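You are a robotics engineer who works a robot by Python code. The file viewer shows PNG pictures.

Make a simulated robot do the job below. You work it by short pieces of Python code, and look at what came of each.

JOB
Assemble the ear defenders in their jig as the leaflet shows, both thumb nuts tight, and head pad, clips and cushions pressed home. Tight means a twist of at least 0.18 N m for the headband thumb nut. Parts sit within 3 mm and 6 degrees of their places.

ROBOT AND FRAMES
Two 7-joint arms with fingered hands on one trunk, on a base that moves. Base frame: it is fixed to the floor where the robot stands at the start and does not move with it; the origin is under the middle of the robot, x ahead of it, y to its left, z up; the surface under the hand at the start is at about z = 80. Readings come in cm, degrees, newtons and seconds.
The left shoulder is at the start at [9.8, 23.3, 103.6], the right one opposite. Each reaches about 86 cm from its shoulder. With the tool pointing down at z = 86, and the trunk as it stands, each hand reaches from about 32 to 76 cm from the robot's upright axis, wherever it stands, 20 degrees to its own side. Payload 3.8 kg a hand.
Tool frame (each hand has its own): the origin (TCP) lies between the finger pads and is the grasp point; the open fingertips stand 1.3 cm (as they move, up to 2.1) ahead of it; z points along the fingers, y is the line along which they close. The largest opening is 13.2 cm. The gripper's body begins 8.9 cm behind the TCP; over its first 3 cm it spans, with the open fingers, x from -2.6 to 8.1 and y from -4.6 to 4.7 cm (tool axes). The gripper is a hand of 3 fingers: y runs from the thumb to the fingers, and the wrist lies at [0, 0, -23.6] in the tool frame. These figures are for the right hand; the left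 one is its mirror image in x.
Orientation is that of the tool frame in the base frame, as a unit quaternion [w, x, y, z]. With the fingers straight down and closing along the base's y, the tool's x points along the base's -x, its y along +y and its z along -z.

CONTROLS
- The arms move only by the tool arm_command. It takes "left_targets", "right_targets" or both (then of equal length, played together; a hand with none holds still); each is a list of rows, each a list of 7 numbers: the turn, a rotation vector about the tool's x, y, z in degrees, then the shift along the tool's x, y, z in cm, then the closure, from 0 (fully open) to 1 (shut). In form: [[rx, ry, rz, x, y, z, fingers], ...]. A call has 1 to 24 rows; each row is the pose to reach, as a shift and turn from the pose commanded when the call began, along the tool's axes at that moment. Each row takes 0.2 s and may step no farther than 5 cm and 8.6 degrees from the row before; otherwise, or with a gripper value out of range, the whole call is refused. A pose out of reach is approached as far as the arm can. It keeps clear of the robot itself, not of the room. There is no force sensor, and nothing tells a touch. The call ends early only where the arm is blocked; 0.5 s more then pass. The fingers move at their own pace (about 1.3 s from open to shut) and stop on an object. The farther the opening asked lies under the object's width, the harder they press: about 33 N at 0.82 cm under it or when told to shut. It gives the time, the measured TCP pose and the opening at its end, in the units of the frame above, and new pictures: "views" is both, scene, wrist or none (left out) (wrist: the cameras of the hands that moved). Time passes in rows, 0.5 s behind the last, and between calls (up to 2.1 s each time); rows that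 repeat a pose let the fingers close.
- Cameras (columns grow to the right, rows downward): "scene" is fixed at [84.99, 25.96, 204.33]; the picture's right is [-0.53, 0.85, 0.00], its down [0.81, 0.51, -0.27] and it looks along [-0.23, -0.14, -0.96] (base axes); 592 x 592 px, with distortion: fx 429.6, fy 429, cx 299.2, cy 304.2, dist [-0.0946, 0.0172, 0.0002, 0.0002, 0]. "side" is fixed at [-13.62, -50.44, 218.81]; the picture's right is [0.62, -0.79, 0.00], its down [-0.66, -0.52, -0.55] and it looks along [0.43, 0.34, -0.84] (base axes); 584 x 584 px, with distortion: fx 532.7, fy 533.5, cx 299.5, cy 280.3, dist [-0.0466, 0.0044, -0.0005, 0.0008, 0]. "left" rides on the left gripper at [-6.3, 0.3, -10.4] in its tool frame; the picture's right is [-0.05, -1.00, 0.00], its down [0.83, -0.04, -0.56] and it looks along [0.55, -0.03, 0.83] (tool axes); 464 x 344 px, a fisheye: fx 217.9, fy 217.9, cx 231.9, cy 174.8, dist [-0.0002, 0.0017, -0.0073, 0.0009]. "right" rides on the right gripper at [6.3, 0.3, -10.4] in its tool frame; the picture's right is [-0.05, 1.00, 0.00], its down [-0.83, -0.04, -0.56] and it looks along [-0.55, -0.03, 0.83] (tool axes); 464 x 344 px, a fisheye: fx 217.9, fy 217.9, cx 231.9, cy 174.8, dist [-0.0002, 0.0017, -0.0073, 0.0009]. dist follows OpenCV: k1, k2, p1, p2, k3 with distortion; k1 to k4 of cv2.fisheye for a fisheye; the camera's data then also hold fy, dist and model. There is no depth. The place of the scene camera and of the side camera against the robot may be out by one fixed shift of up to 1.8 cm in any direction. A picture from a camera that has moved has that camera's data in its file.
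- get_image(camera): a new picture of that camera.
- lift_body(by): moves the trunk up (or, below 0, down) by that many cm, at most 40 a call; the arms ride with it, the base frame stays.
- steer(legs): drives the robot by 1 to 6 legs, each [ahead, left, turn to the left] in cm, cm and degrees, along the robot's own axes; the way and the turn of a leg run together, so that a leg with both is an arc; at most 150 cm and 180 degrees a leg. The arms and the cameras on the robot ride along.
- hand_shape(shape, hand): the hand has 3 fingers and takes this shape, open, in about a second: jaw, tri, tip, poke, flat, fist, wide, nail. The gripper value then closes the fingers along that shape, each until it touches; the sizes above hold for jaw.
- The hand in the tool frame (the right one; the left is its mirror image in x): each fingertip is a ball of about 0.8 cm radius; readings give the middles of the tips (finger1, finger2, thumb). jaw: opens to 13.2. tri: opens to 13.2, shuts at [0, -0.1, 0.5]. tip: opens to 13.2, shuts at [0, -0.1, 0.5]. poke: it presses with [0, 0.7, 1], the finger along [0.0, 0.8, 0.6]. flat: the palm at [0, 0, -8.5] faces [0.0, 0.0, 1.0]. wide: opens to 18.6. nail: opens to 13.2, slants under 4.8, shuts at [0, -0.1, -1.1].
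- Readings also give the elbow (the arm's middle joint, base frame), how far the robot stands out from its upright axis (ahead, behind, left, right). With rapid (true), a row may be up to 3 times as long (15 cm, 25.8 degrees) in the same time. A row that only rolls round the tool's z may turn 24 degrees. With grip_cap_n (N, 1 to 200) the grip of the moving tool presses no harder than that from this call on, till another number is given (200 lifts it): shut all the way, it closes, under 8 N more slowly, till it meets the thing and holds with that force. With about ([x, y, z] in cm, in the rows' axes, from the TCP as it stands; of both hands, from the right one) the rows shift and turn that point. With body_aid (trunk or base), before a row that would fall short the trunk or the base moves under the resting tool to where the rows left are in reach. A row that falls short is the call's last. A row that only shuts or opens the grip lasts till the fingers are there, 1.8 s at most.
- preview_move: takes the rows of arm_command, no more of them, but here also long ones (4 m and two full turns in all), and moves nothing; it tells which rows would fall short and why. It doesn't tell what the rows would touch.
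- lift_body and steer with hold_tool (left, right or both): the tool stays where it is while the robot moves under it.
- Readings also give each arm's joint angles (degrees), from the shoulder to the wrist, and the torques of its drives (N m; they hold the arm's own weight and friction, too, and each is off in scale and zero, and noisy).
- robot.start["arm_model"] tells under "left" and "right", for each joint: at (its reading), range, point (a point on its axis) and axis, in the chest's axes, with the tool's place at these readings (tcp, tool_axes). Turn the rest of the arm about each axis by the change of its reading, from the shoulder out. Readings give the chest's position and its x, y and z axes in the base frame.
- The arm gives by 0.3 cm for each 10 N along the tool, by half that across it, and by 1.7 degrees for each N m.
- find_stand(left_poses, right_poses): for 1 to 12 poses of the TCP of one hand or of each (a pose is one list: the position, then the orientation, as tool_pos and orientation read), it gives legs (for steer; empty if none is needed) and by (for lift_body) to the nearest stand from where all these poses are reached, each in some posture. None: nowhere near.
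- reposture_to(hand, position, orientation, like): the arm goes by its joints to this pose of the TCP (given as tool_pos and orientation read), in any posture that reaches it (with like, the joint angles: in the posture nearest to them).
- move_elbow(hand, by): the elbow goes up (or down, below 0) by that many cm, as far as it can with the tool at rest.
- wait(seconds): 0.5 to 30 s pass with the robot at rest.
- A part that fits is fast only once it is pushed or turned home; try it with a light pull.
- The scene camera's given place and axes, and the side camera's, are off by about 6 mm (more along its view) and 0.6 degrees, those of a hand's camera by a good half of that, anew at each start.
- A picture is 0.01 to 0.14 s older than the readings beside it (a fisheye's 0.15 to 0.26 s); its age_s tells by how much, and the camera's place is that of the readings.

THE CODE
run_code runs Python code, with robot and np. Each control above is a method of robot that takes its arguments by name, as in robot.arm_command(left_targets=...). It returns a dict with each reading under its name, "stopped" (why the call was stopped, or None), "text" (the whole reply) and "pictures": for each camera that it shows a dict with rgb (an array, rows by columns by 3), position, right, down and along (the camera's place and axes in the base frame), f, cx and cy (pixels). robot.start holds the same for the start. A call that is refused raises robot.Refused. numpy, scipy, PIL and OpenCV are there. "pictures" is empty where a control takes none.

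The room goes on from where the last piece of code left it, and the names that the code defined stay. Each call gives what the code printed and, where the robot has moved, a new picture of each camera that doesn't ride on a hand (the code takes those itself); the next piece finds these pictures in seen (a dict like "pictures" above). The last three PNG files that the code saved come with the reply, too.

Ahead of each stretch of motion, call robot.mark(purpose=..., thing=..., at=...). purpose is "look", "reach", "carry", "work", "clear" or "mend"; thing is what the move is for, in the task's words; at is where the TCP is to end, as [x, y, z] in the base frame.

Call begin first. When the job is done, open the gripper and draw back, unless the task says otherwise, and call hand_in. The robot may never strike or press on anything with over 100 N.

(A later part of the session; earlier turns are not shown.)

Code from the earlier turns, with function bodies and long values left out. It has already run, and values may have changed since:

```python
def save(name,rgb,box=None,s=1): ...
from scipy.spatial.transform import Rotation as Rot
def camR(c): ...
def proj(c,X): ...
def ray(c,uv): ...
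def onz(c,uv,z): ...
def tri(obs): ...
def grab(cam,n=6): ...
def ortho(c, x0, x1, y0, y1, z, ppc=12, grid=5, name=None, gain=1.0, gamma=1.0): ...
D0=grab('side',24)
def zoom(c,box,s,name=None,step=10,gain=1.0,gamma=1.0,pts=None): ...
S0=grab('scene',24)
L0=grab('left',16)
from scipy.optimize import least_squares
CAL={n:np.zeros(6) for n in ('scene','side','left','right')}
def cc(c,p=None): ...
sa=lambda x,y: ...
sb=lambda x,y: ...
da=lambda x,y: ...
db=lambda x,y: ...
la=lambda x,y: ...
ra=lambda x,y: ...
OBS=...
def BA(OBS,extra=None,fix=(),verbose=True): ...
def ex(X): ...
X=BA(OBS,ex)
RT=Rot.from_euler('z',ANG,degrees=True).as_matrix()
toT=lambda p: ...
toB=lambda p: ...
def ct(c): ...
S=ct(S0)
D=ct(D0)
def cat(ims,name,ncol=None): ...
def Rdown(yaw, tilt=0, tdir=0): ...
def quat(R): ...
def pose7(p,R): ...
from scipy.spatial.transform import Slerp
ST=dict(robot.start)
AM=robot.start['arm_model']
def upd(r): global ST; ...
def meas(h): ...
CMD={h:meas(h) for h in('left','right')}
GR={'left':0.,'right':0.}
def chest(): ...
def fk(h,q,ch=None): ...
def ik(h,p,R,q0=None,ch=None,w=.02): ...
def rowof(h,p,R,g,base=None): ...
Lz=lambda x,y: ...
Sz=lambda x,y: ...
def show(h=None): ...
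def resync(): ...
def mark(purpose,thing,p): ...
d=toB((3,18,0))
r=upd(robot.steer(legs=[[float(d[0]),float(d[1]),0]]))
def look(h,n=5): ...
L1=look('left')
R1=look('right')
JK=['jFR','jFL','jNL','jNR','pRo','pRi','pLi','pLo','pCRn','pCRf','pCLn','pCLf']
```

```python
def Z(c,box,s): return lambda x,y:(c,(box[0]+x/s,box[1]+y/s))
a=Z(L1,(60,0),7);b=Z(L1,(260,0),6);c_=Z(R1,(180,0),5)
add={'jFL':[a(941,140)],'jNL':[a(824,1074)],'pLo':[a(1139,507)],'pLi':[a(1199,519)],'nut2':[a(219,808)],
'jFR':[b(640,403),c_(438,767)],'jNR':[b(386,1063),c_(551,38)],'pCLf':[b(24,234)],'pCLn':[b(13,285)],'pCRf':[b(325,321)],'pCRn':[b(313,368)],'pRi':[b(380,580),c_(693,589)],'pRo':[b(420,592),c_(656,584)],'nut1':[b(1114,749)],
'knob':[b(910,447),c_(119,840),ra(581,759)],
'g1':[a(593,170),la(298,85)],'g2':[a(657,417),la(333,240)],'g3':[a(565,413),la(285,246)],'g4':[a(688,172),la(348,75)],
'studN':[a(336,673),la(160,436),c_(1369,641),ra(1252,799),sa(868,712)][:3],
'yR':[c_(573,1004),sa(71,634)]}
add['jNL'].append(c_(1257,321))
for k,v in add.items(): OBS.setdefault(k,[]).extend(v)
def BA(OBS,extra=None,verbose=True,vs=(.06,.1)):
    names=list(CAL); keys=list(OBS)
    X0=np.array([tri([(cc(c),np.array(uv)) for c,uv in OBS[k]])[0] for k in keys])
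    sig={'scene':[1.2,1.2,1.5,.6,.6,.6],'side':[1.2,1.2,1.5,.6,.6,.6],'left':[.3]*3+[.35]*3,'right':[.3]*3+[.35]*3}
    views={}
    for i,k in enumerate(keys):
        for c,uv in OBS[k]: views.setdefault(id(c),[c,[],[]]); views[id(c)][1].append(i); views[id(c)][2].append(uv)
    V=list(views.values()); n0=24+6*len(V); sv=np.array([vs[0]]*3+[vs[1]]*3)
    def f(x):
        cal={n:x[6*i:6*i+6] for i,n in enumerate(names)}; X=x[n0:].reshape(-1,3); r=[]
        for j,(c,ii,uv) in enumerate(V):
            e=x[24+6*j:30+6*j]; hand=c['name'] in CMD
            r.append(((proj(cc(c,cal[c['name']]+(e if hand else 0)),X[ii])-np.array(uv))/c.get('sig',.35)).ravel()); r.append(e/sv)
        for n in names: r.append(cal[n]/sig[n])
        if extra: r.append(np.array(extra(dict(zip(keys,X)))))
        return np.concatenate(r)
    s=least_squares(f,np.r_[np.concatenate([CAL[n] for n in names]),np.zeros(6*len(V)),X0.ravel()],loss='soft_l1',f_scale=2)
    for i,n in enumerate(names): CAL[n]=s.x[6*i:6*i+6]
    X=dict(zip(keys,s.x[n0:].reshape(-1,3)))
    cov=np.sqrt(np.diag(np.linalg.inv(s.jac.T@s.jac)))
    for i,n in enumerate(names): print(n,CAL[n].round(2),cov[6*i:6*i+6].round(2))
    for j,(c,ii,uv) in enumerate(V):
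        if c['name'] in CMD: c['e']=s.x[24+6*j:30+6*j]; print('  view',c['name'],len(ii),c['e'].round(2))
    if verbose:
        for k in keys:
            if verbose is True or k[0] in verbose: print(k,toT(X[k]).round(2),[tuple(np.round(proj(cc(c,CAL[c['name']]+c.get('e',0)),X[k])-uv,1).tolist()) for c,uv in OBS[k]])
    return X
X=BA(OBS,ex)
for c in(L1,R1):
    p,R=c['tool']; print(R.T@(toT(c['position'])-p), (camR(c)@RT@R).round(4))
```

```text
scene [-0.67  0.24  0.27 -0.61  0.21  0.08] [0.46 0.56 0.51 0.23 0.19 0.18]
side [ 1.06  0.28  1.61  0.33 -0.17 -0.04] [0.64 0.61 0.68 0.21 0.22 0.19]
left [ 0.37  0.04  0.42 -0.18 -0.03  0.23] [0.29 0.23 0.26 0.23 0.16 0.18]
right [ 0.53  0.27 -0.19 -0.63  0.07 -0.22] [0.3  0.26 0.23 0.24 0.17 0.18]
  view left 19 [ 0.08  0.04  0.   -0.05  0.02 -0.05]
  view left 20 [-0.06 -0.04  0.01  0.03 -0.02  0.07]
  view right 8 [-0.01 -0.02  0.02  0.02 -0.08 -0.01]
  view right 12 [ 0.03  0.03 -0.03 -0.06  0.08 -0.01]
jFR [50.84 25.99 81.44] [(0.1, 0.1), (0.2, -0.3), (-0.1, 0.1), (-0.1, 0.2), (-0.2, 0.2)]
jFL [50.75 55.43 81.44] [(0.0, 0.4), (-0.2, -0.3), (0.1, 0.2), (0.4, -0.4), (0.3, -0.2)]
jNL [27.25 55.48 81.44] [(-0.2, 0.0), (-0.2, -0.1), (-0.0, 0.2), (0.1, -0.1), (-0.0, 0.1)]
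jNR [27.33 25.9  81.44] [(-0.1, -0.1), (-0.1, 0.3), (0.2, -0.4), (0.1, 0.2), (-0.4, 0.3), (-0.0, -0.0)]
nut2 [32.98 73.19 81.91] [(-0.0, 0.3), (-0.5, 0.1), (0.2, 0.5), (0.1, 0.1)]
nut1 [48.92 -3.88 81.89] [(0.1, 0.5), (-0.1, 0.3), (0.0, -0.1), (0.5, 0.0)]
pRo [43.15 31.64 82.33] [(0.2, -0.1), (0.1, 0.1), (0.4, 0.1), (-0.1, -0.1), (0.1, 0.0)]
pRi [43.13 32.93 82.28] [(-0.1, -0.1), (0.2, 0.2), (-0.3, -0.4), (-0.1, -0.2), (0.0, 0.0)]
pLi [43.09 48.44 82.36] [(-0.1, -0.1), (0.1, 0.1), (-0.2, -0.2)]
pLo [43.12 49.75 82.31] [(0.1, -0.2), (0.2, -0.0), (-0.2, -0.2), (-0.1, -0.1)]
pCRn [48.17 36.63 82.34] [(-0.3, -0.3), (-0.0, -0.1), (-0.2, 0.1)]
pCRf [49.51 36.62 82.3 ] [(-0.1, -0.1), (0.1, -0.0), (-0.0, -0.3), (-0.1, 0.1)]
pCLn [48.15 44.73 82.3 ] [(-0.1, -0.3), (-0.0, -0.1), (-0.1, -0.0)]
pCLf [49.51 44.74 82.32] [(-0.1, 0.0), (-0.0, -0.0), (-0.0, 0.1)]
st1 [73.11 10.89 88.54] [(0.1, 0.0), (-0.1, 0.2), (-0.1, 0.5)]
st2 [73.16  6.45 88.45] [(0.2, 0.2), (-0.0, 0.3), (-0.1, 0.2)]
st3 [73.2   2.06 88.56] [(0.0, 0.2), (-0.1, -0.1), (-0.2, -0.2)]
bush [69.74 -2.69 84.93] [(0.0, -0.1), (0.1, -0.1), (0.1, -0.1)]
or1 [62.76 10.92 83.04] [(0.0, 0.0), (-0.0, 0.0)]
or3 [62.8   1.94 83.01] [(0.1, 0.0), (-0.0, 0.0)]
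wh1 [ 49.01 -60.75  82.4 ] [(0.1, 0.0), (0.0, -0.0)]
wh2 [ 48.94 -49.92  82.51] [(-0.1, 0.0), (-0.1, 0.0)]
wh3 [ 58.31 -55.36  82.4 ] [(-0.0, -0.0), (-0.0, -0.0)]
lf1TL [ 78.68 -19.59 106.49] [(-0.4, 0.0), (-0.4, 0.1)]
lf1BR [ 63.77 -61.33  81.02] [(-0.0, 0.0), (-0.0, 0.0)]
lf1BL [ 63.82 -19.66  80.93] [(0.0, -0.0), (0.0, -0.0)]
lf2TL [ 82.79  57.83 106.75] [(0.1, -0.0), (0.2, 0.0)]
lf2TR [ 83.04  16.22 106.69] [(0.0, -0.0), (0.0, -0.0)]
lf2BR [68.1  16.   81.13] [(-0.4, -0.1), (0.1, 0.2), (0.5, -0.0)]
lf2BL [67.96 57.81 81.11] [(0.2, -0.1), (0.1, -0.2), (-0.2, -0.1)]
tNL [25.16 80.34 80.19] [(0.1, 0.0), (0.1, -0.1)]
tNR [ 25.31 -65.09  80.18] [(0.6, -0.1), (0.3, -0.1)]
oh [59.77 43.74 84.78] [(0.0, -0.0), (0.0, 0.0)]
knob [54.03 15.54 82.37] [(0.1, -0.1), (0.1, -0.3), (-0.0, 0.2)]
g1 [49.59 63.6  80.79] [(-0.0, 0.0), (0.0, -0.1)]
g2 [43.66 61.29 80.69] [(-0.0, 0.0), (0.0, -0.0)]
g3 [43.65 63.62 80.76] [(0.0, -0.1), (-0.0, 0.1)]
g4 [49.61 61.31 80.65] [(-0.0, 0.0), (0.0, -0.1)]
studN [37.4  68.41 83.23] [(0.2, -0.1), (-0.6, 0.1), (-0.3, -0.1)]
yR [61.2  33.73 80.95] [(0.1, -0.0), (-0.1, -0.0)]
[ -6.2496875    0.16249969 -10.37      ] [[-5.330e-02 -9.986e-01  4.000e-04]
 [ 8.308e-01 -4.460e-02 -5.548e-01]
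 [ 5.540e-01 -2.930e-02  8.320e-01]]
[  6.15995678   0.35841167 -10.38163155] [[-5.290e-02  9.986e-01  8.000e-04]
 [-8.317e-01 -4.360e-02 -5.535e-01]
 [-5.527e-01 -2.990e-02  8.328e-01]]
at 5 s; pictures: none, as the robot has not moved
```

```python
from scipy.interpolate import PchipInterpolator
def path(h,wps,vmax=4.,wmax=8.,nmin=2,ease=True,start=None):
    # wps: list of (p,R or None,g or None); smooth path through them
    p0,R0_=start or CMD[h]; Ps=[np.array(p0,float)];Rs=[R0_];Gs=[GR[h]]
    for w in wps:
        Ps.append(np.array(w[0],float)); Rs.append(w[1] if len(w)>1 and w[1] is not None else Rs[-1]); Gs.append(w[2] if len(w)>2 and w[2] is not None else Gs[-1])
    d=[max(np.linalg.norm(Ps[i+1]-Ps[i])/(wps[i][3] if len(wps[i])>3 else vmax),np.degrees(Rot.from_matrix(Rs[i].T@Rs[i+1]).magnitude())/wmax,1e-3) for i in range(len(Ps)-1)]
    s=np.r_[0,np.cumsum(d)]; fp=PchipInterpolator(s,np.array(Ps)); sl=Slerp(s,Rot.from_matrix(np.array(Rs)))
    n=max(nmin,int(np.ceil(s[-1]+(1 if ease else 0))))
    while True:
        w=np.ones(n)
        if ease and n>2: w[0]=.55;w[-1]=.45
        t=np.minimum(np.cumsum(w)/w.sum()*s[-1],s[-1]); P_=fp(t); R_=sl(t); G_=np.interp(t,s,Gs)
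        dp=np.linalg.norm(np.diff(np.r_[[Ps[0]],P_],axis=0),axis=1).max()
        RR=Rot.concatenate([Rot.from_matrix(Rs[0]),R_]); da_=np.degrees((RR[:-1].inv()*RR[1:]).magnitude()).max()
        if dp<4.9 and da_<8.4: break
        n+=1
    return [(P_[i],R_[i].as_matrix(),float(G_[i])) for i in range(n)]
def play(paths,cap=None,check=True,**kw):
    n=max(len(v) for v in paths.values()); paths={h:v+[v[-1]]*(n-len(v)) for h,v in paths.items()}
    i=0
    while i<n:
        m=min(24,n-i)
        # keep a call's total turn under 170 degrees
        for h,v in paths.items():
            tot=0;Rp=CMD[h][1]
            for j in range(m):
                tot+=np.degrees(Rot.from_matrix(Rp.T@v[i+j][1]).magnitude());Rp=v[i+j][1]
                if tot>172: m=j;break
        a={h+'_targets':[rowof(h,*x) for x in v[i:i+m]] for h,v in paths.items()}
        if check:
            t=robot.preview_move(**a)['text']
            if 'every row is in reach' not in t: print('NOT MOVED:',t); raise RuntimeError('reach')
        if cap is not None: a['grip_cap_n']=cap
        r=upd(robot.arm_command(**a,**kw))
        for h,v in paths.items(): CMD[h]=(v[i+m-1][0],v[i+m-1][1]); GR[h]=v[i+m-1][2]
        if r['stopped']:
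            print('STOPPED',r['stopped']); 
            for h in paths: CMD[h]=meas(h)
            raise RuntimeError('stopped')
        i+=m
    return r
def go(h,*wps,cap=None,check=True,**kw):
    r=play({h:path(h,list(wps),**kw)},cap=cap,check=check); show(h); return r
def grip(h,g,cap=None):
    r=play({h:[(CMD[h][0],CMD[h][1],g)]},cap=cap,check=False); show(h); print('  tips',ST[h+'_fingertips']); return r
gw=lambda w:1-w/13.2
def ikp(h,p,R,q0=None,ch=None):
    q,e,pts=ik(h,np.array(p,float),R,q0,ch); print('ik',q.round(0),round(e,2),'elbow',pts[3].round(0),'wrist',pts[5].round(0)); return q
RB=Rdown(0,8,-90)
q=ikp('left',(46,73.5,90),RB); ikp('left',(46,77,82),RB,q)
mark('reach','headband',(46,77,81.8))
go('left',((45,66,98),Rdown(-2,5,-90),gw(3)),((46,74,90),RB,gw(2.6)))
print(ST['left_fingertips'],ST['stands out'])
L2=look('left')
zoom(L2,(0,0,464,344),2.6,'a.png',step=0,gamma=.8,pts=proj(cc(L2),[X[k] for k in X]));
```

```text
ik [ 97.  91. -85.  88. -86.  79. -79.] 0.0 elbow [ 17.  72. 119.] wrist [ 46.  70. 113.]
ik [ 88.  87. -88.  80. -86.  68. -84.] 0.0 elbow [ 18.  72. 116.] wrist [ 46.  74. 105.]
left p [45.95 73.9  89.86] dev [-0.05 -0.1  -0.14] [-0.   0.1  0.1] w 2.68 elb [ 17.  72. 119.] q [94.2, 91.4, -82.2, 88.2, -86.3, 79.6, -79.4]
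[[-1.27, 1.95, 0.45], [1.18, 1.94, 0.49], [-0.05, -2.29, 0.42]] [59.0, 28.0, 59.0, 39.7]
at 7 s; pictures: scene, side, a.png
```

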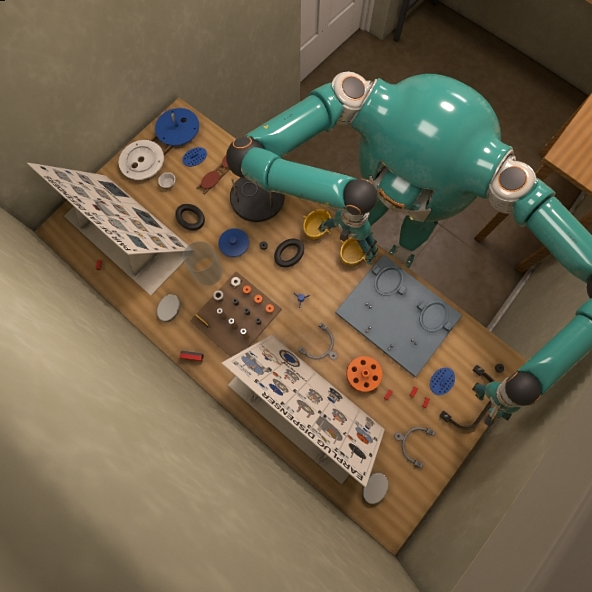

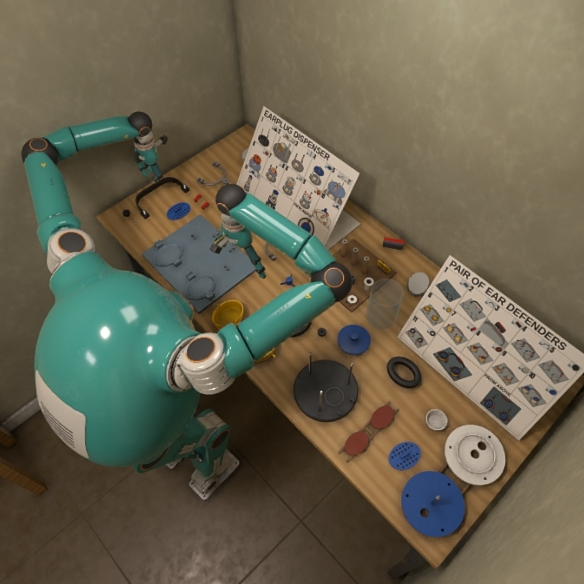

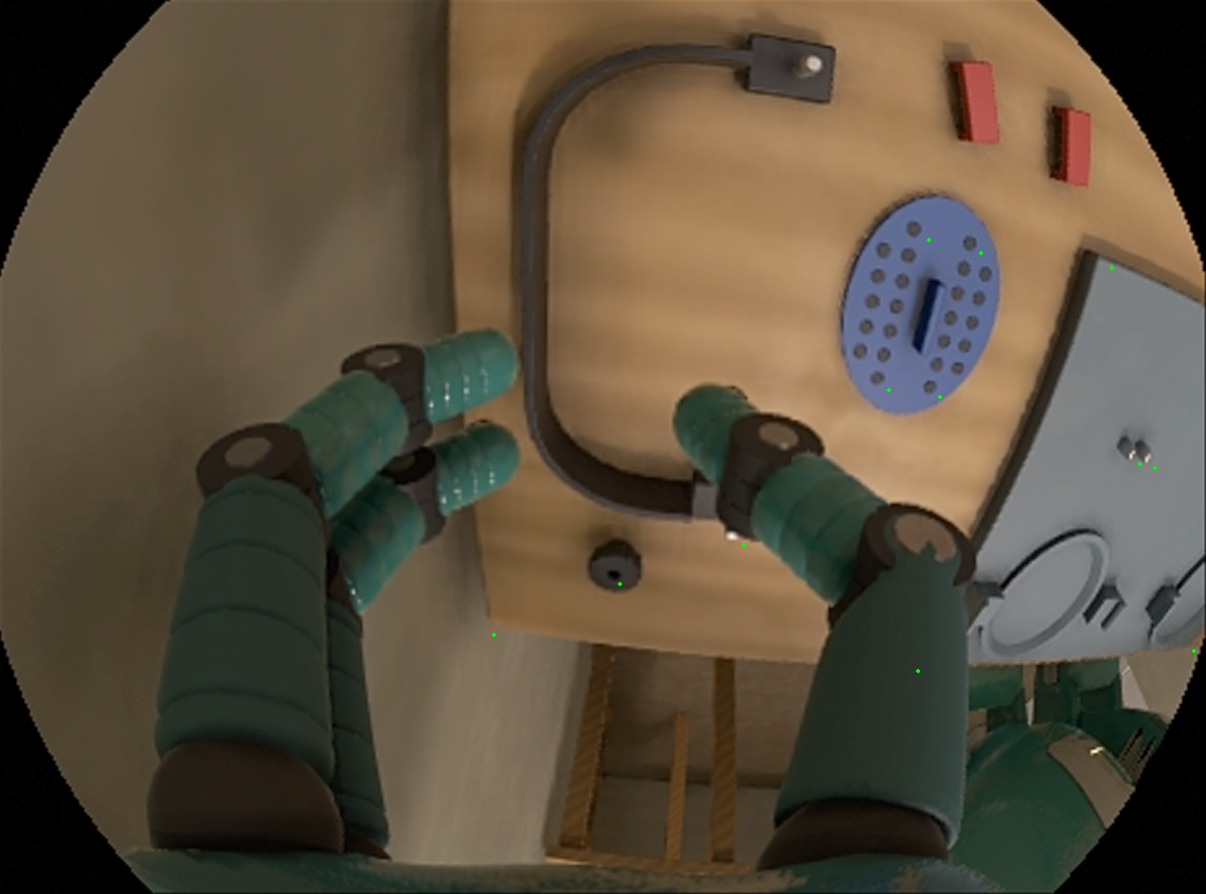

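```python
zoom(L2,(260,0,464,200),6,'a.png',gamma=.75)
zoom(L2,(160,140,360,260),7,'b.png',gamma=.75)
def ctool(c):
    d=ct(c); p,R=c['tool']; d['position']=R.T@(d['position']-p)
    for k in('right','down','along'): d[k]=R.T@d[k]
    return d
def onplane(c,uv,ax,val):
    v=ray(c,uv)[0];o=np.array(c['position']); return o+v*(val-o[ax])/v[ax]
t=ctool(L2)
for p,x in [((240,775),-2.4),((248,452),-2.3),((383,357),-2.1),((487,360),-1.2),((490,452),1.2),((922,538),-1.2),((779,435),-1),((706,417),0)]: print(onplane(t,np.array(p)/2.6,0,x).round(2))
```

```text
[-2.4  2.3 -8.8]
[-2.3   4.37 -4.64]
[-2.1   3.56 -1.26]
[-1.2   2.03  0.62]
[1.2  2.13 0.77]
[-1.2  -5.06 -4.61]
[-1.   -3.58 -1.58]
[ 0.   -2.72  0.7 ]
at 7 s; pictures: a.png, b.png
```

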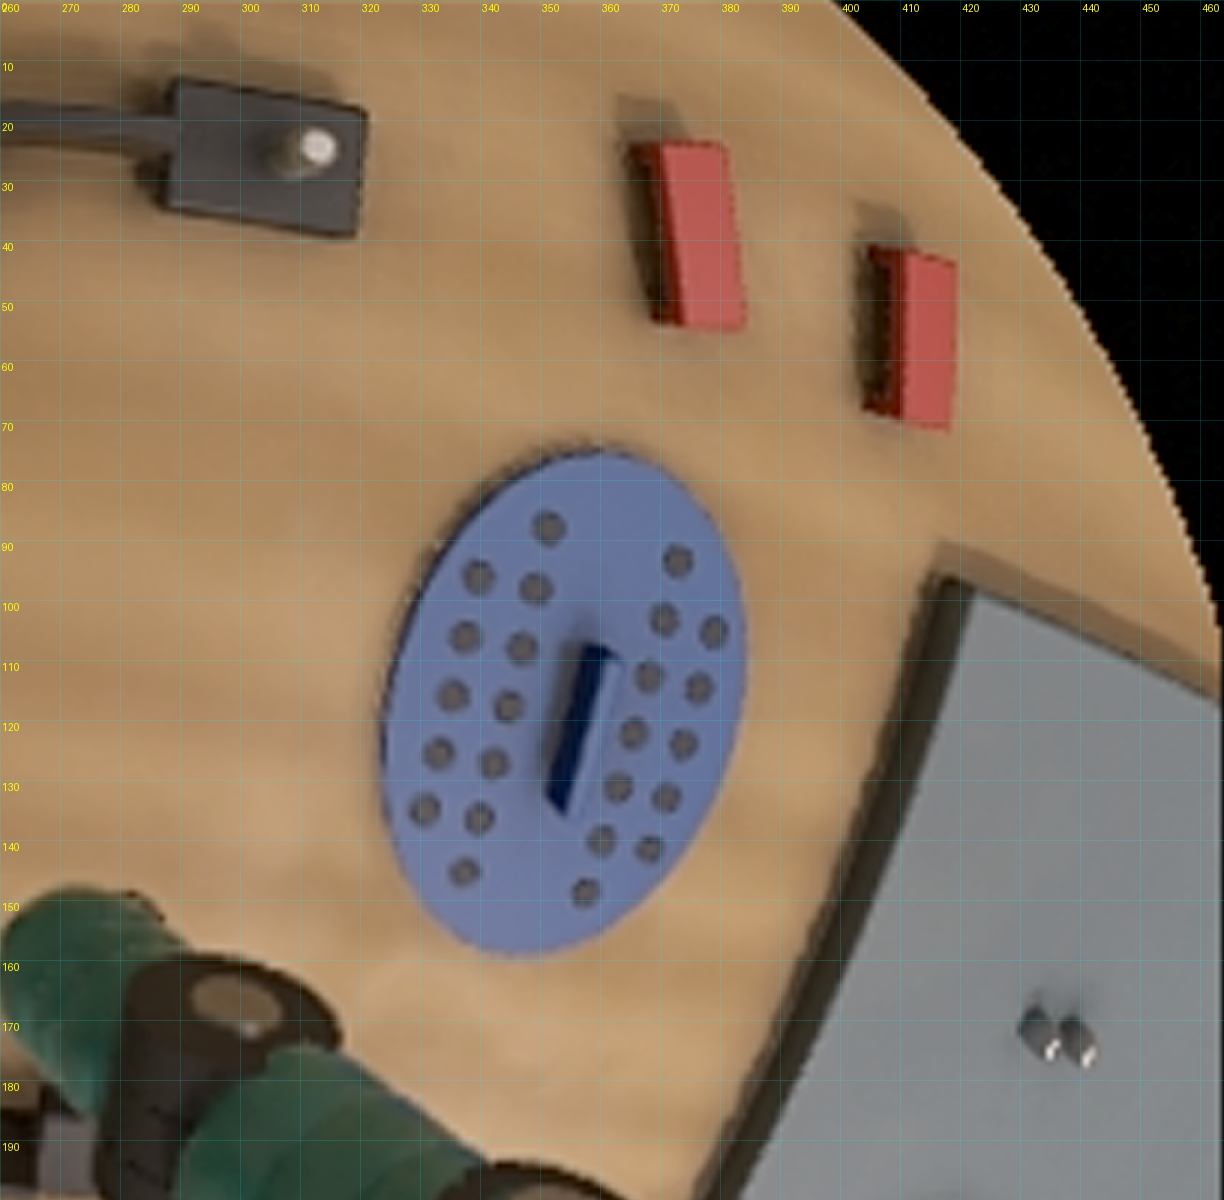

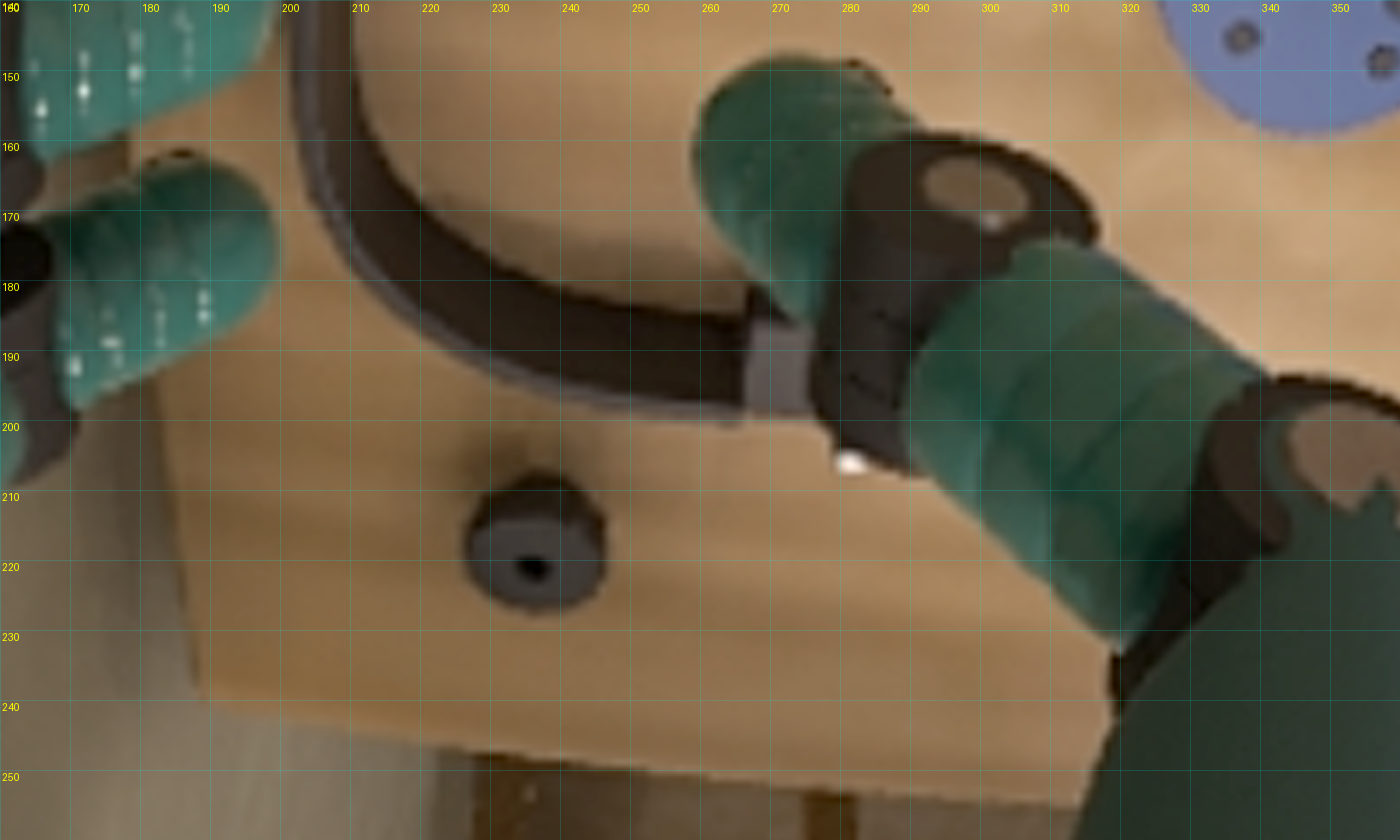

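```python
a=Z(L2,(260,0),6);b=Z(L2,(160,140),7)
add={'jFL':[a(975,592)],'g1':[a(549,528)],'g4':[a(678,561)],'g2':[a(585,892)],'g3':[a(465,872)],'pLo':[a(1052,1050)],'pLi':[a(1089,1057)],'nut2':[b(533,568)],'studN':[b(849,463)],'tNL':[b(202,690)],
 'studF':[a(318,147),c_(1226,939),sa(694,964)]}
for k,v in add.items(): OBS.setdefault(k,[]).extend(v)
def ex(X):
    j=[X[k][2] for k in('jFR','jFL','jNL','jNR')]; p=[X[k][2] for k in X if k[0]=='p']; g=[X[k][2] for k in X if k[0]=='g']
    return list((np.array(j)-np.mean(j))/.03)+list((np.array(p)-np.mean(p))/.1)+list((np.array(g)-np.mean(g))/.03)+[(X['tNL'][2]-X['tNR'][2])/.1,(X['tNL'][2]-80)/.6,(X['st1'][2]-X['st3'][2])/.05,(X['wh1'][2]-X['wh3'][2])/.1,(X['studN'][2]-X['studF'][2])/.05]
X=BA(OBS,ex,'jpgstn',vs=(.08,.1))
cv=lambda c:ct2(c)
def cv(c):
    d=cc(c,CAL[c['name']]+c.get('e',0))
    for k in('position','right','down','along'): d[k]=toT(d[k])
    return d
ortho(cv(L2),30,60,54,84,81.8,36,2,'a.png',gamma=.75);
```

```text
scene [-0.7  -0.04 -0.78 -0.86  0.14  0.17] [0.41 0.53 0.35 0.22 0.18 0.15]
side [ 0.91  0.69  0.27  0.47 -0.04 -0.01] [0.61 0.61 0.54 0.21 0.21 0.16]
left [ 0.14 -0.02  0.14 -0.15 -0.05  0.31] [0.23 0.23 0.22 0.18 0.14 0.14]
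right [ 0.42  0.19 -0.22 -0.85  0.1  -0.11] [0.26 0.24 0.22 0.22 0.15 0.15]
  view left 19 [ 0.14  0.03  0.04 -0.    0.08 -0.03]
  view left 20 [-0.13 -0.13  0.02  0.08 -0.05  0.04]
  view right 9 [ 0.02 -0.    0.02 -0.02 -0.01  0.03]
  view right 12 [ 0.    0.02 -0.04 -0.02  0.02 -0.04]
  view left 11 [ 0.01  0.07 -0.06 -0.09 -0.02  0.01]
jFR [51.11 26.08 81.13] [(0.0, 0.1), (0.3, -0.2), (-0.2, 0.2), (-0.1, 0.2), (-0.3, 0.1)]
jFL [51.07 55.89 81.13] [(0.1, 0.6), (-0.2, -0.2), (0.1, 0.1), (0.3, -0.5), (0.1, -0.3), (0.2, 0.1)]
jNL [27.3  55.93 81.13] [(-0.0, -0.0), (-0.3, -0.1), (-0.0, 0.2), (0.1, -0.1), (-0.1, 0.1)]
jNR [27.34 26.01 81.14] [(-0.0, -0.3), (-0.0, 0.3), (0.2, -0.6), (0.0, 0.1), (-0.3, 0.2), (0.1, -0.1)]
nut2 [33.15 73.73 81.75] [(-0.0, 0.2), (-0.6, 0.1), (0.3, 0.4), (0.3, 0.1), (-0.1, 0.0)]
nut1 [49.11 -4.07 81.61] [(0.1, 0.4), (-0.1, 0.2), (-0.0, -0.1), (0.4, 0.0)]
pRo [43.34 31.8  82.06] [(0.2, -0.1), (0.1, 0.1), (0.4, 0.2), (-0.1, -0.1), (0.1, 0.1)]
pRi [43.32 33.11 82.01] [(-0.1, -0.1), (0.2, 0.2), (-0.3, -0.4), (-0.1, -0.2), (0.0, 0.0)]
pLi [43.3  48.8  82.09] [(-0.0, -0.1), (0.2, 0.1), (-0.2, -0.2), (-0.0, 0.1)]
pLo [43.31 50.12 82.06] [(0.2, -0.2), (0.2, 0.1), (-0.3, -0.2), (-0.1, -0.0), (0.1, -0.2)]
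pCRn [48.42 36.85 82.08] [(-0.3, -0.2), (-0.0, -0.1), (-0.2, 0.1)]
pCRf [49.78 36.84 82.04] [(-0.1, -0.0), (0.1, 0.0), (0.0, -0.3), (-0.1, 0.1)]
pCLn [48.41 45.04 82.05] [(-0.0, -0.2), (-0.0, -0.1), (-0.1, -0.0)]
pCLf [49.78 45.05 82.06] [(-0.1, 0.1), (-0.0, -0.0), (-0.0, 0.1)]
st1 [73.55 10.82 88.4 ] [(0.1, 0.0), (-0.1, 0.2), (-0.1, 0.4)]
st2 [73.59  6.32 88.31] [(0.2, 0.2), (-0.0, 0.3), (-0.1, 0.2)]
st3 [73.63  1.89 88.42] [(0.0, 0.2), (-0.1, -0.1), (-0.2, -0.3)]
tNL [25.15 81.1  79.49] [(-0.2, 0.1), (1.0, -0.4), (-0.3, 0.6)]
tNR [ 25.21 -65.9   79.5 ] [(0.6, 0.0), (0.3, -0.0)]
g1 [49.9  64.15 80.46] [(0.0, 0.0), (0.1, -0.0), (-0.0, -0.0)]
g2 [43.91 61.78 80.45] [(0.1, -0.1), (-0.1, -0.1), (-0.0, 0.1)]
g3 [43.9  64.16 80.45] [(0.1, -0.2), (0.0, -0.1), (-0.1, 0.2)]
g4 [49.9  61.76 80.45] [(0.1, 0.1), (-0.1, -0.1), (-0.0, -0.0)]
studN [37.51 69.08 82.99] [(-0.2, 0.2), (-0.9, 0.4), (-0.2, -0.4), (0.3, -0.6)]
studF [54.57 69.05 82.97] [(0.0, 0.1), (0.1, 0.4), (0.0, -0.1)]
at 7 s; pictures: a.png
```

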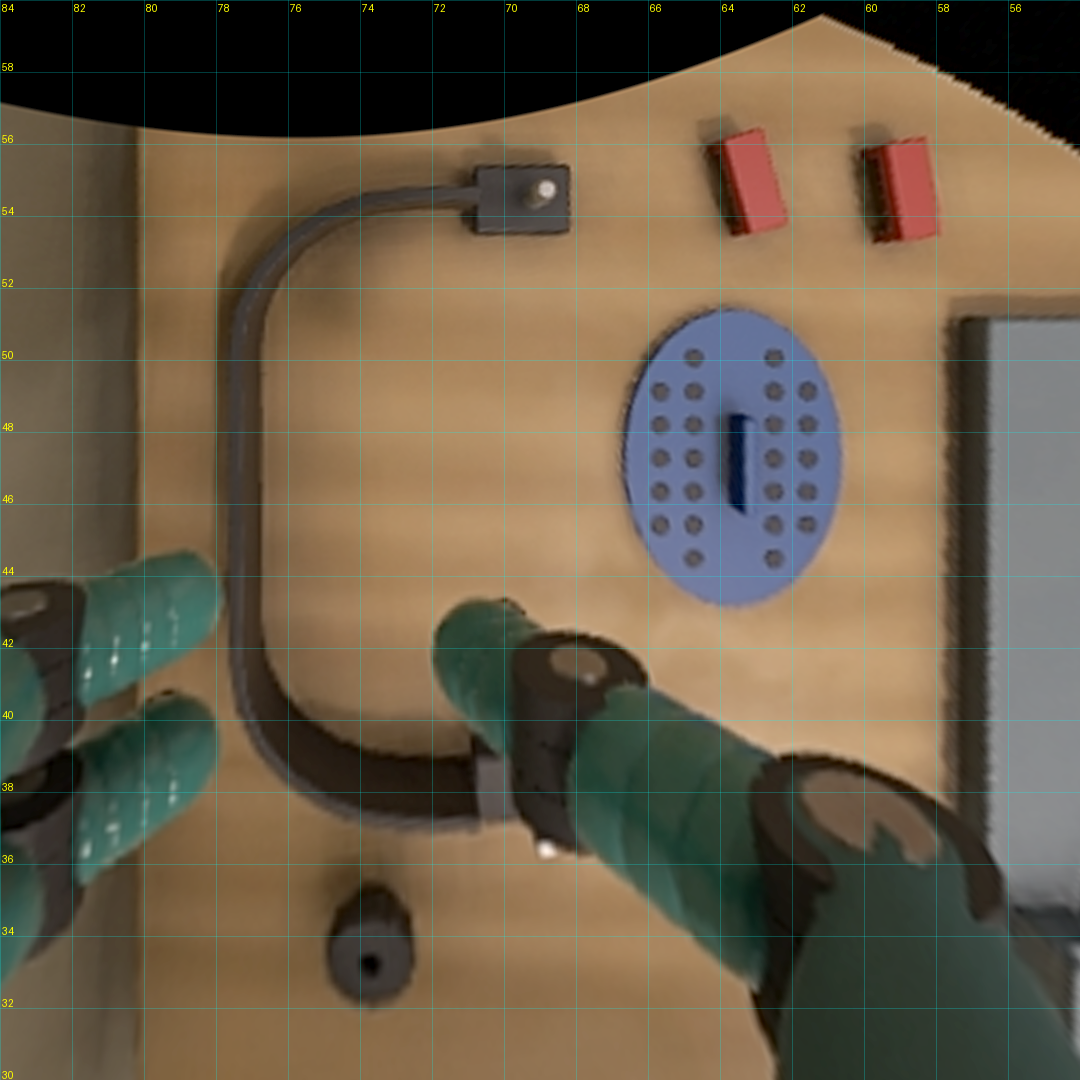

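```python
S=ct(S0);D=ct(D0)
for z in (6,8,9,10,12): print(z,[onz(S,(470+x/8,230+y/8),z)[1].round(1) for x,y in[(168,803),(437,425)]],[onz(D,(x/8,330+y/8),z)[1].round(1) for x,y in[(200,595),(800,152)]])
NOM={'left':np.array([-6.32,.26,-10.4]),'right':np.array([6.29,.26,-10.4])}
MC={h:(camR(robot.start['pictures'][h])@Rot.from_quat(np.roll(robot.start[h+'_orientation'],-1)).as_matrix()) for h in NOM}
for h in NOM:
    Rr=Rot.from_quat(np.roll(robot.start[h+'_orientation'],-1)).as_matrix(); print(Rr.T@(robot.start['pictures'][h]['position']-np.array(robot.start[h+'_tool_pos'])))
p,R=L2['tool']; print(R.T@(toT(L2['position'])-p), (camR(L2)@RT@R).round(4),MC['left'].round(4))
```

```text
6 [np.float64(82.8), np.float64(82.8)] [np.float64(83.9), np.float64(84.2)]
8 [np.float64(82.3), np.float64(82.3)] [np.float64(82.6), np.float64(82.9)]
9 [np.float64(82.1), np.float64(82.1)] [np.float64(81.9), np.float64(82.3)]
10 [np.float64(81.9), np.float64(81.9)] [np.float64(81.3), np.float64(81.6)]
12 [np.float64(81.4), np.float64(81.4)] [np.float64(80.0), np.float64(80.3)]
[ -6.34   0.25 -10.41]
[  6.24918802   0.28081198 -10.41197838]
[ -6.33374008   0.27162841 -10.34715684] [[-0.0519 -0.9987 -0.0012]
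 [ 0.8308 -0.0425 -0.555 ]
 [ 0.5542 -0.0298  0.8319]] [[-5.160e-02 -9.987e-01  5.000e-04]
 [ 8.300e-01 -4.320e-02 -5.561e-01]
 [ 5.554e-01 -2.830e-02  8.311e-01]]
at 7 s; pictures: none, as the robot has not moved
```

```python
def look(h,n=5):
    c=grab(h,n); c['name']=h
    if h in CMD:
        R=RT.T@camR(c).T@MC[h]; c['tool']=(toT(c['position'])-R@NOM[h],R); c['cmd']=CMD[h]; c['read']=meas(h); c['tips']=ST.get(h+'_fingertips')
    return c
RB=Rdown(0,14,-90)
go('left',((46.04,76.9,85.2),RB,gw(2.0),2.5),((46.04,77.28,81.95),RB,gw(2.0),1.2))
print(ST['left_fingertips'])
L3=look('left')
print(L3['tool'][0])
zoom(L3,(0,0,464,344),2.6,'a.png',step=0,gamma=.8,pts=proj(cc(L3),[X[k] for k in X]));
```

```text
left p [46.02 77.35 81.94] dev [-0.02  0.07 -0.01] [0.1 0.3 0.1] w 2.1 elb [ 19.  72. 116.] q [86.4, 86.6, -85.2, 84.0, -94.7, 70.1, -77.3]
[[-1.21, 1.82, 0.49], [1.12, 1.76, 0.45], [0.03, -1.86, 0.45]]
[46.11119529 77.22980064 81.90794468]
at 8 s; pictures: scene, side, a.png
```

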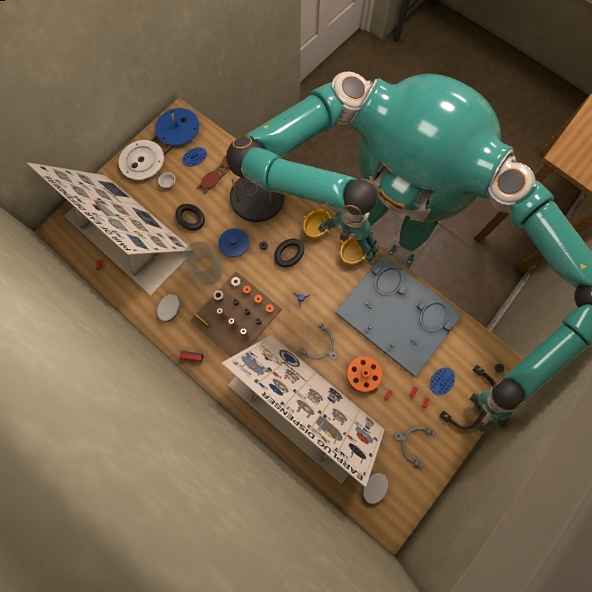

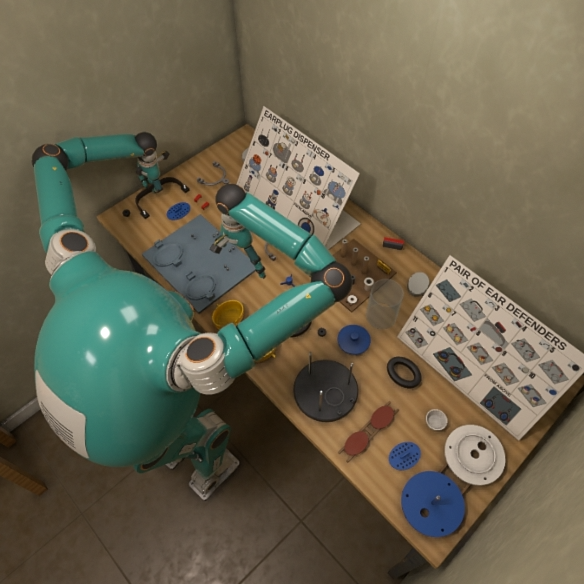

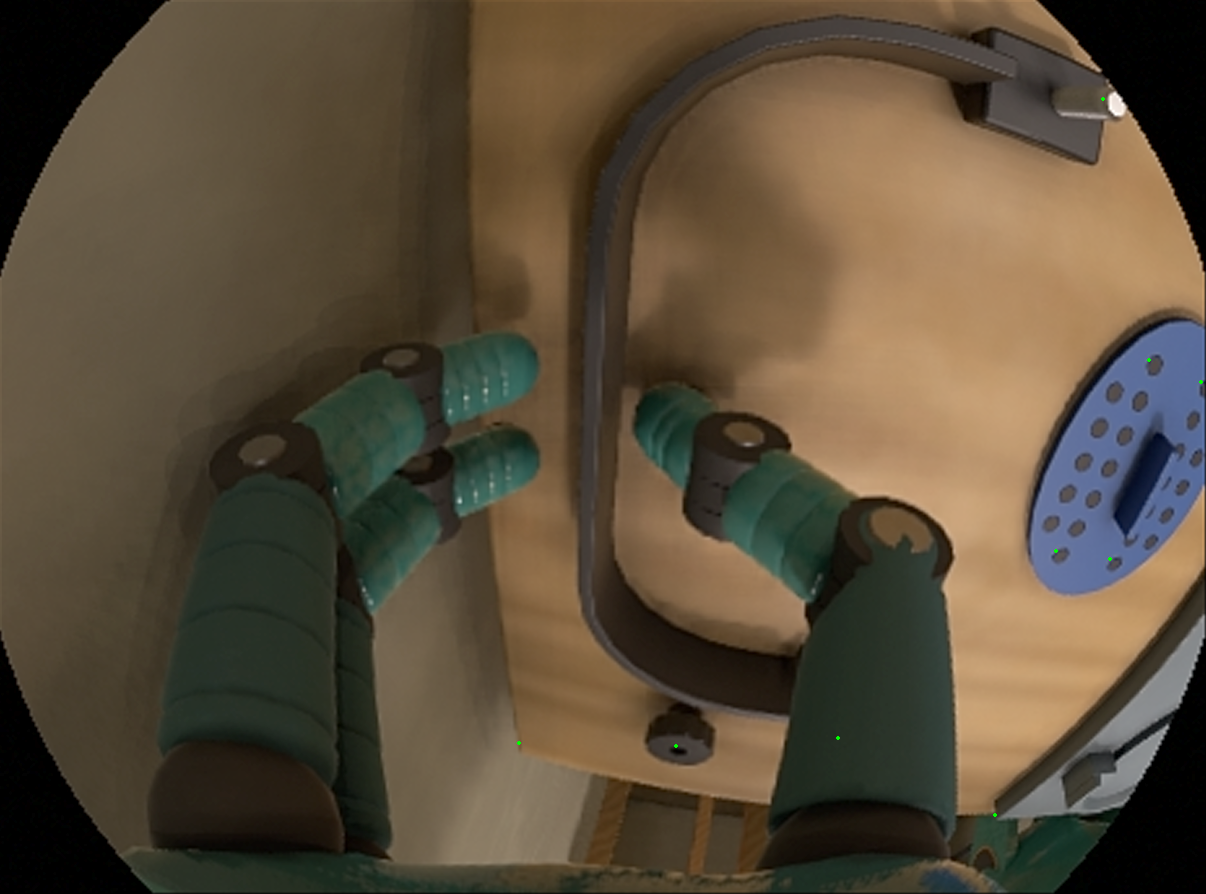

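```python
grip('left',1.0,cap=25)
L4=look('left')
print(L4['tool'][0])
zoom(L3,(300,0,464,320),4,'b.png',gamma=.8)
zoom(L4,(0,0,464,344),2.6,'a.png',step=0,gamma=.8);
```

```text
left p [46.03 77.32 81.96] dev [-0.01  0.04  0.01] [0.2 0.3 0.1] w 0.15 elb [ 19.  72. 116.] q [86.4, 86.6, -85.2, 84.1, -94.6, 70.1, -77.3]
  tips [[-1.23, 0.63, 0.42], [1.2, 0.63, 0.53], [0.02, -0.92, 0.24]]
[46.11691518 77.2067856  81.92542878]
at 10 s; pictures: scene, side, b.png, a.png
```

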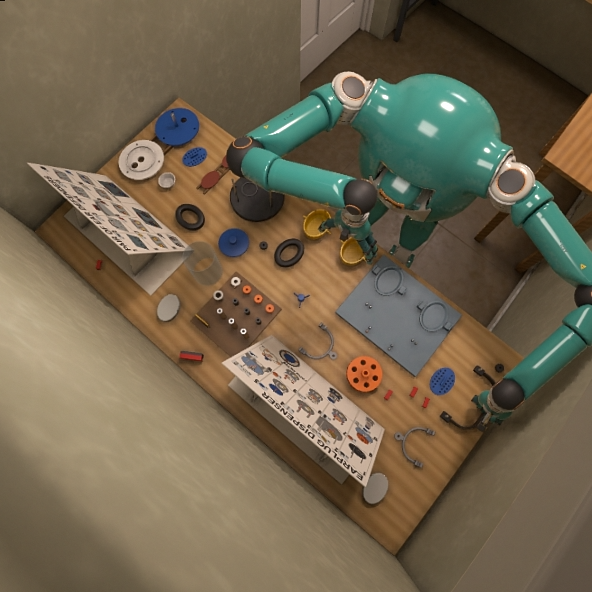

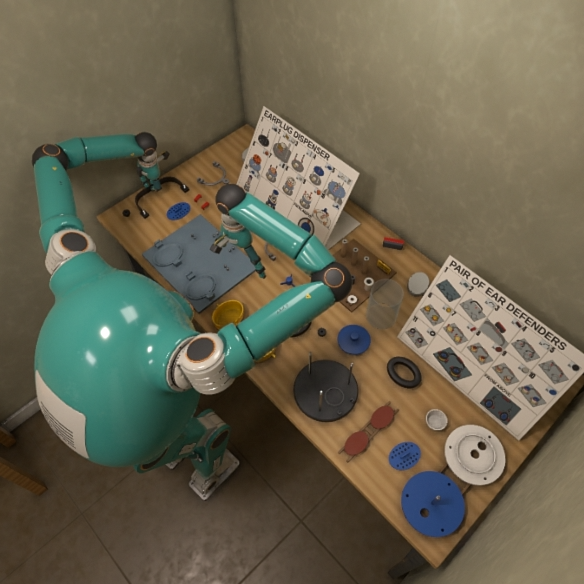

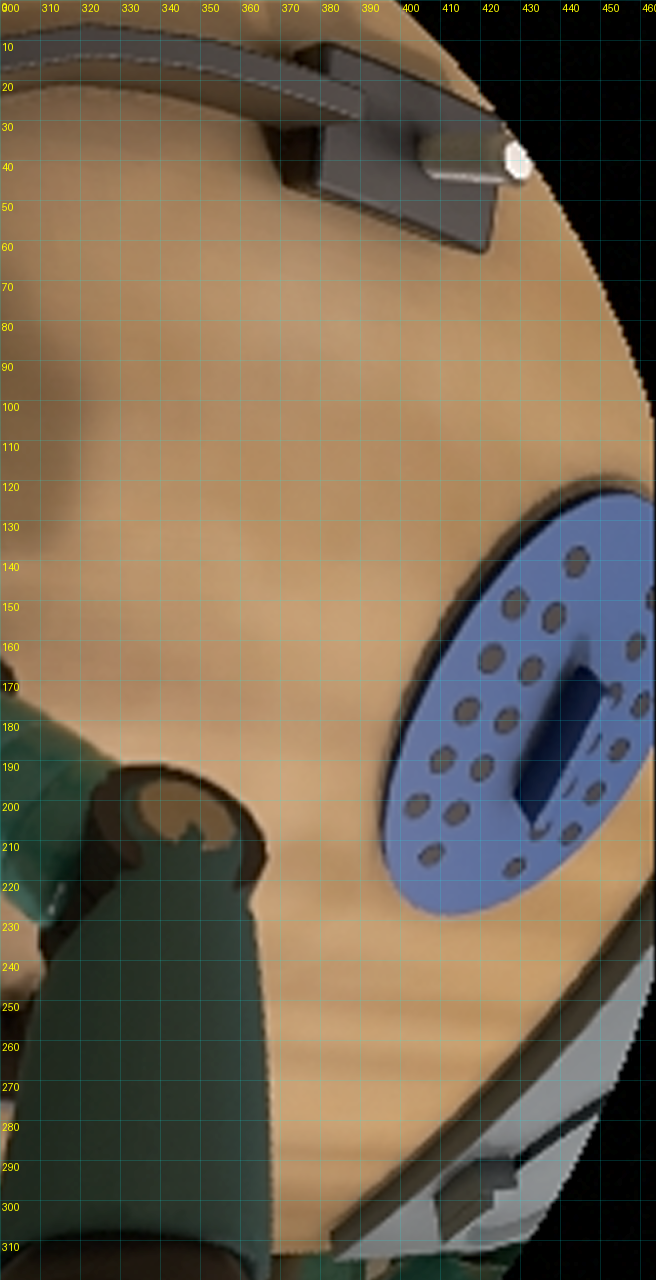

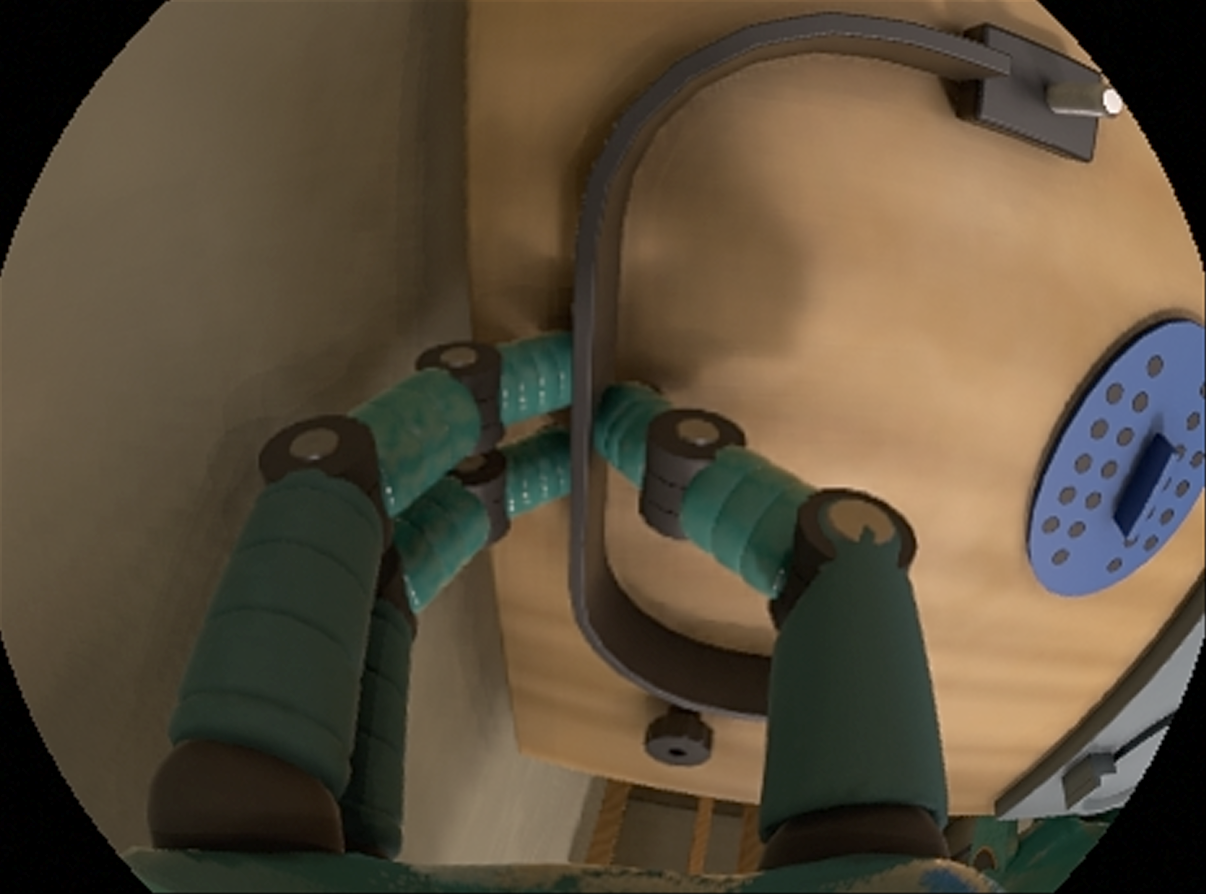

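```python
a=Z(L3,(300,0),4)
for k,v in {'studF':a(518,160),'g1':a(577,562),'g3':a(432,855),'g2':a(514,867),'jNL':a(337,1257),'nut2':Z(L3,(0,0),2.6)(679,750)}.items(): OBS[k].append(v)
Rz=lambda a:Rot.from_euler('z',a,degrees=True).as_matrix()
RP=Rz(-90)@RB
q=ikp('left',(47,60,88),Rz(-35)@RB); ikp('left',(48.95,40.95,85),RP,q)
mark('carry','headband',(48.95,40.95,83))
go('left',((46.04,77.0,85),RB,1,2),((46.5,69,88.5),Rz(-18)@RB),((48.6,45,88),Rz(-85)@RB),((48.95,40.95,85.2),RP,1,2.5))
L5=look('left'); print(L5['tool'][0])
zoom(L5,(0,0,464,344),2.6,'a.png',step=0,gamma=.8,pts=proj(cc(L5),[X[k] for k in X]));
```

```text
ik [  95.   86.  -82.  112. -100.   77.  -82.] 0.0 elbow [ 20.  72. 118.] wrist [ 44.  55. 111.]
ik [  98.   66.  -83.  118. -106.   71. -111.] 0.0 elbow [ 29.  66. 115.] wrist [ 43.  41. 108.]
left p [49.11 41.01 85.28] dev [0.16 0.06 0.08] [-0.2  0.2  0.1] w 0.16 elb [ 29.  66. 115.] q [98.9, 66.4, -84.0, 117.7, -105.8, 70.5, -110.7]
[49.07103848 40.79704185 85.16372364]
at 14 s; pictures: scene, side, a.png
```

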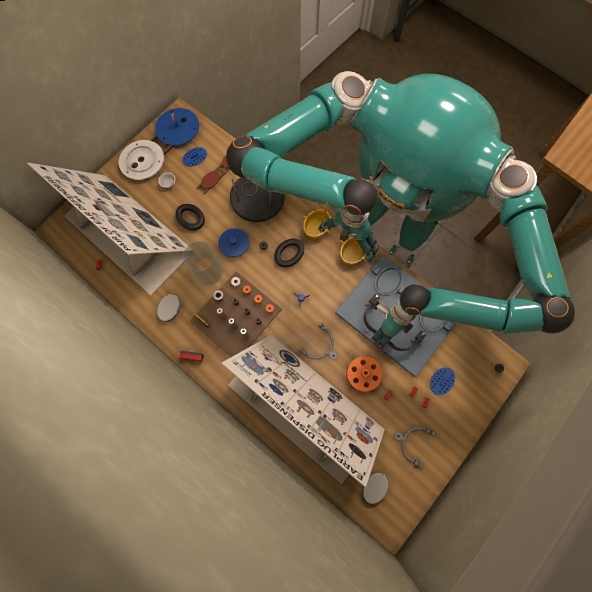

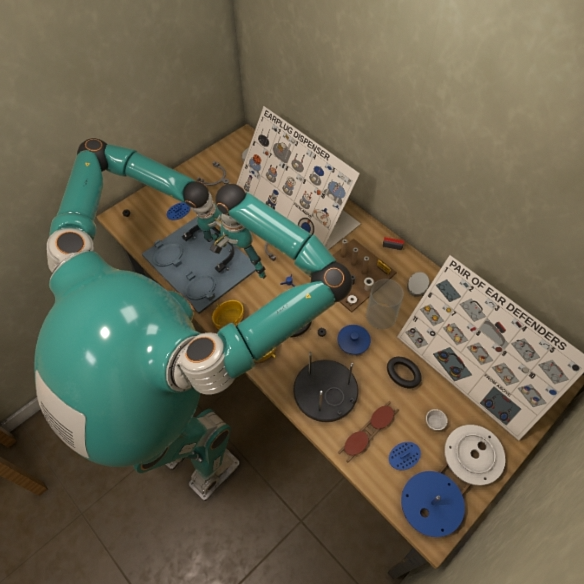

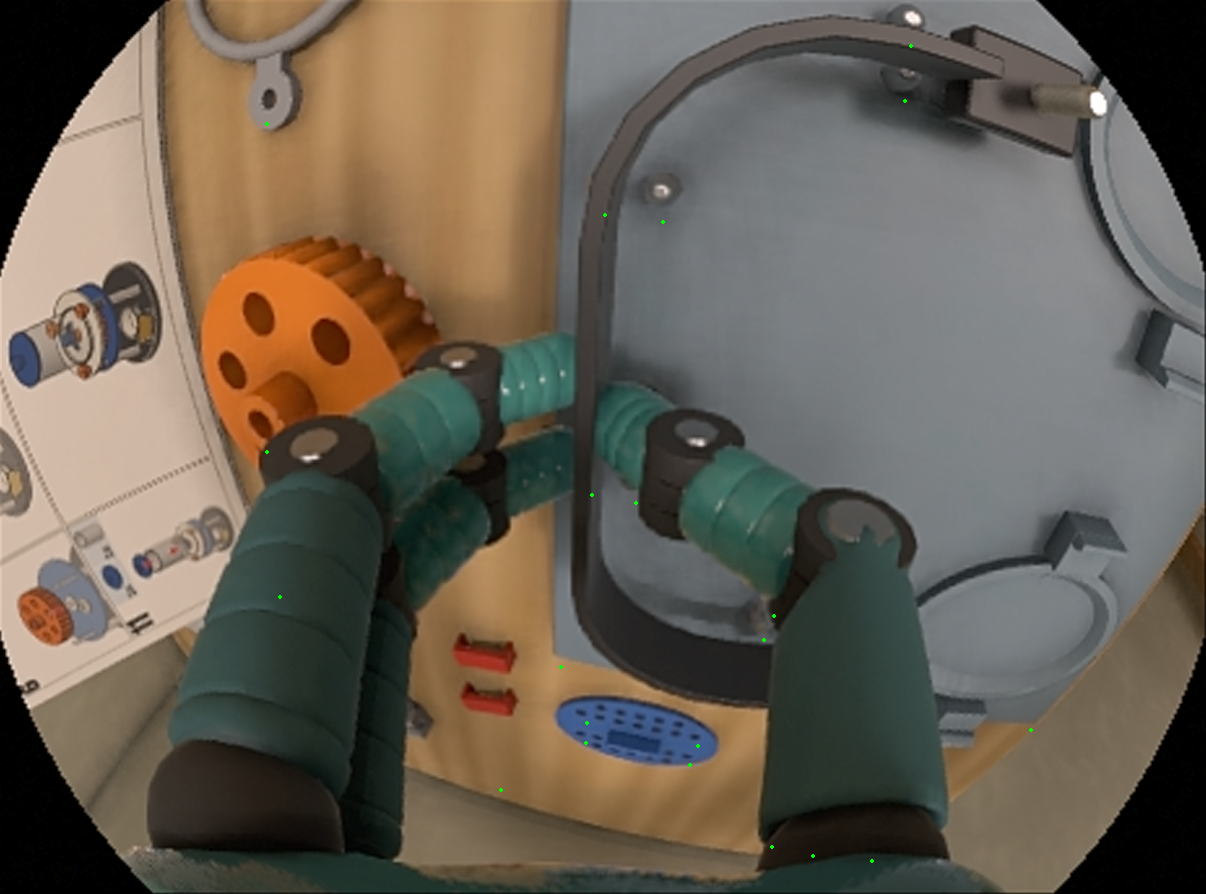

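```python
zoom(L5,(200,0,440,120),6,'a.png',gamma=.8)
zoom(L5,(150,190,420,320),5,'b.png',gamma=.8)
zoom(L5,(60,0,200,190),5,'c.png',gamma=.8);
```

```text
at 14 s; pictures: a.png, b.png, c.png
```

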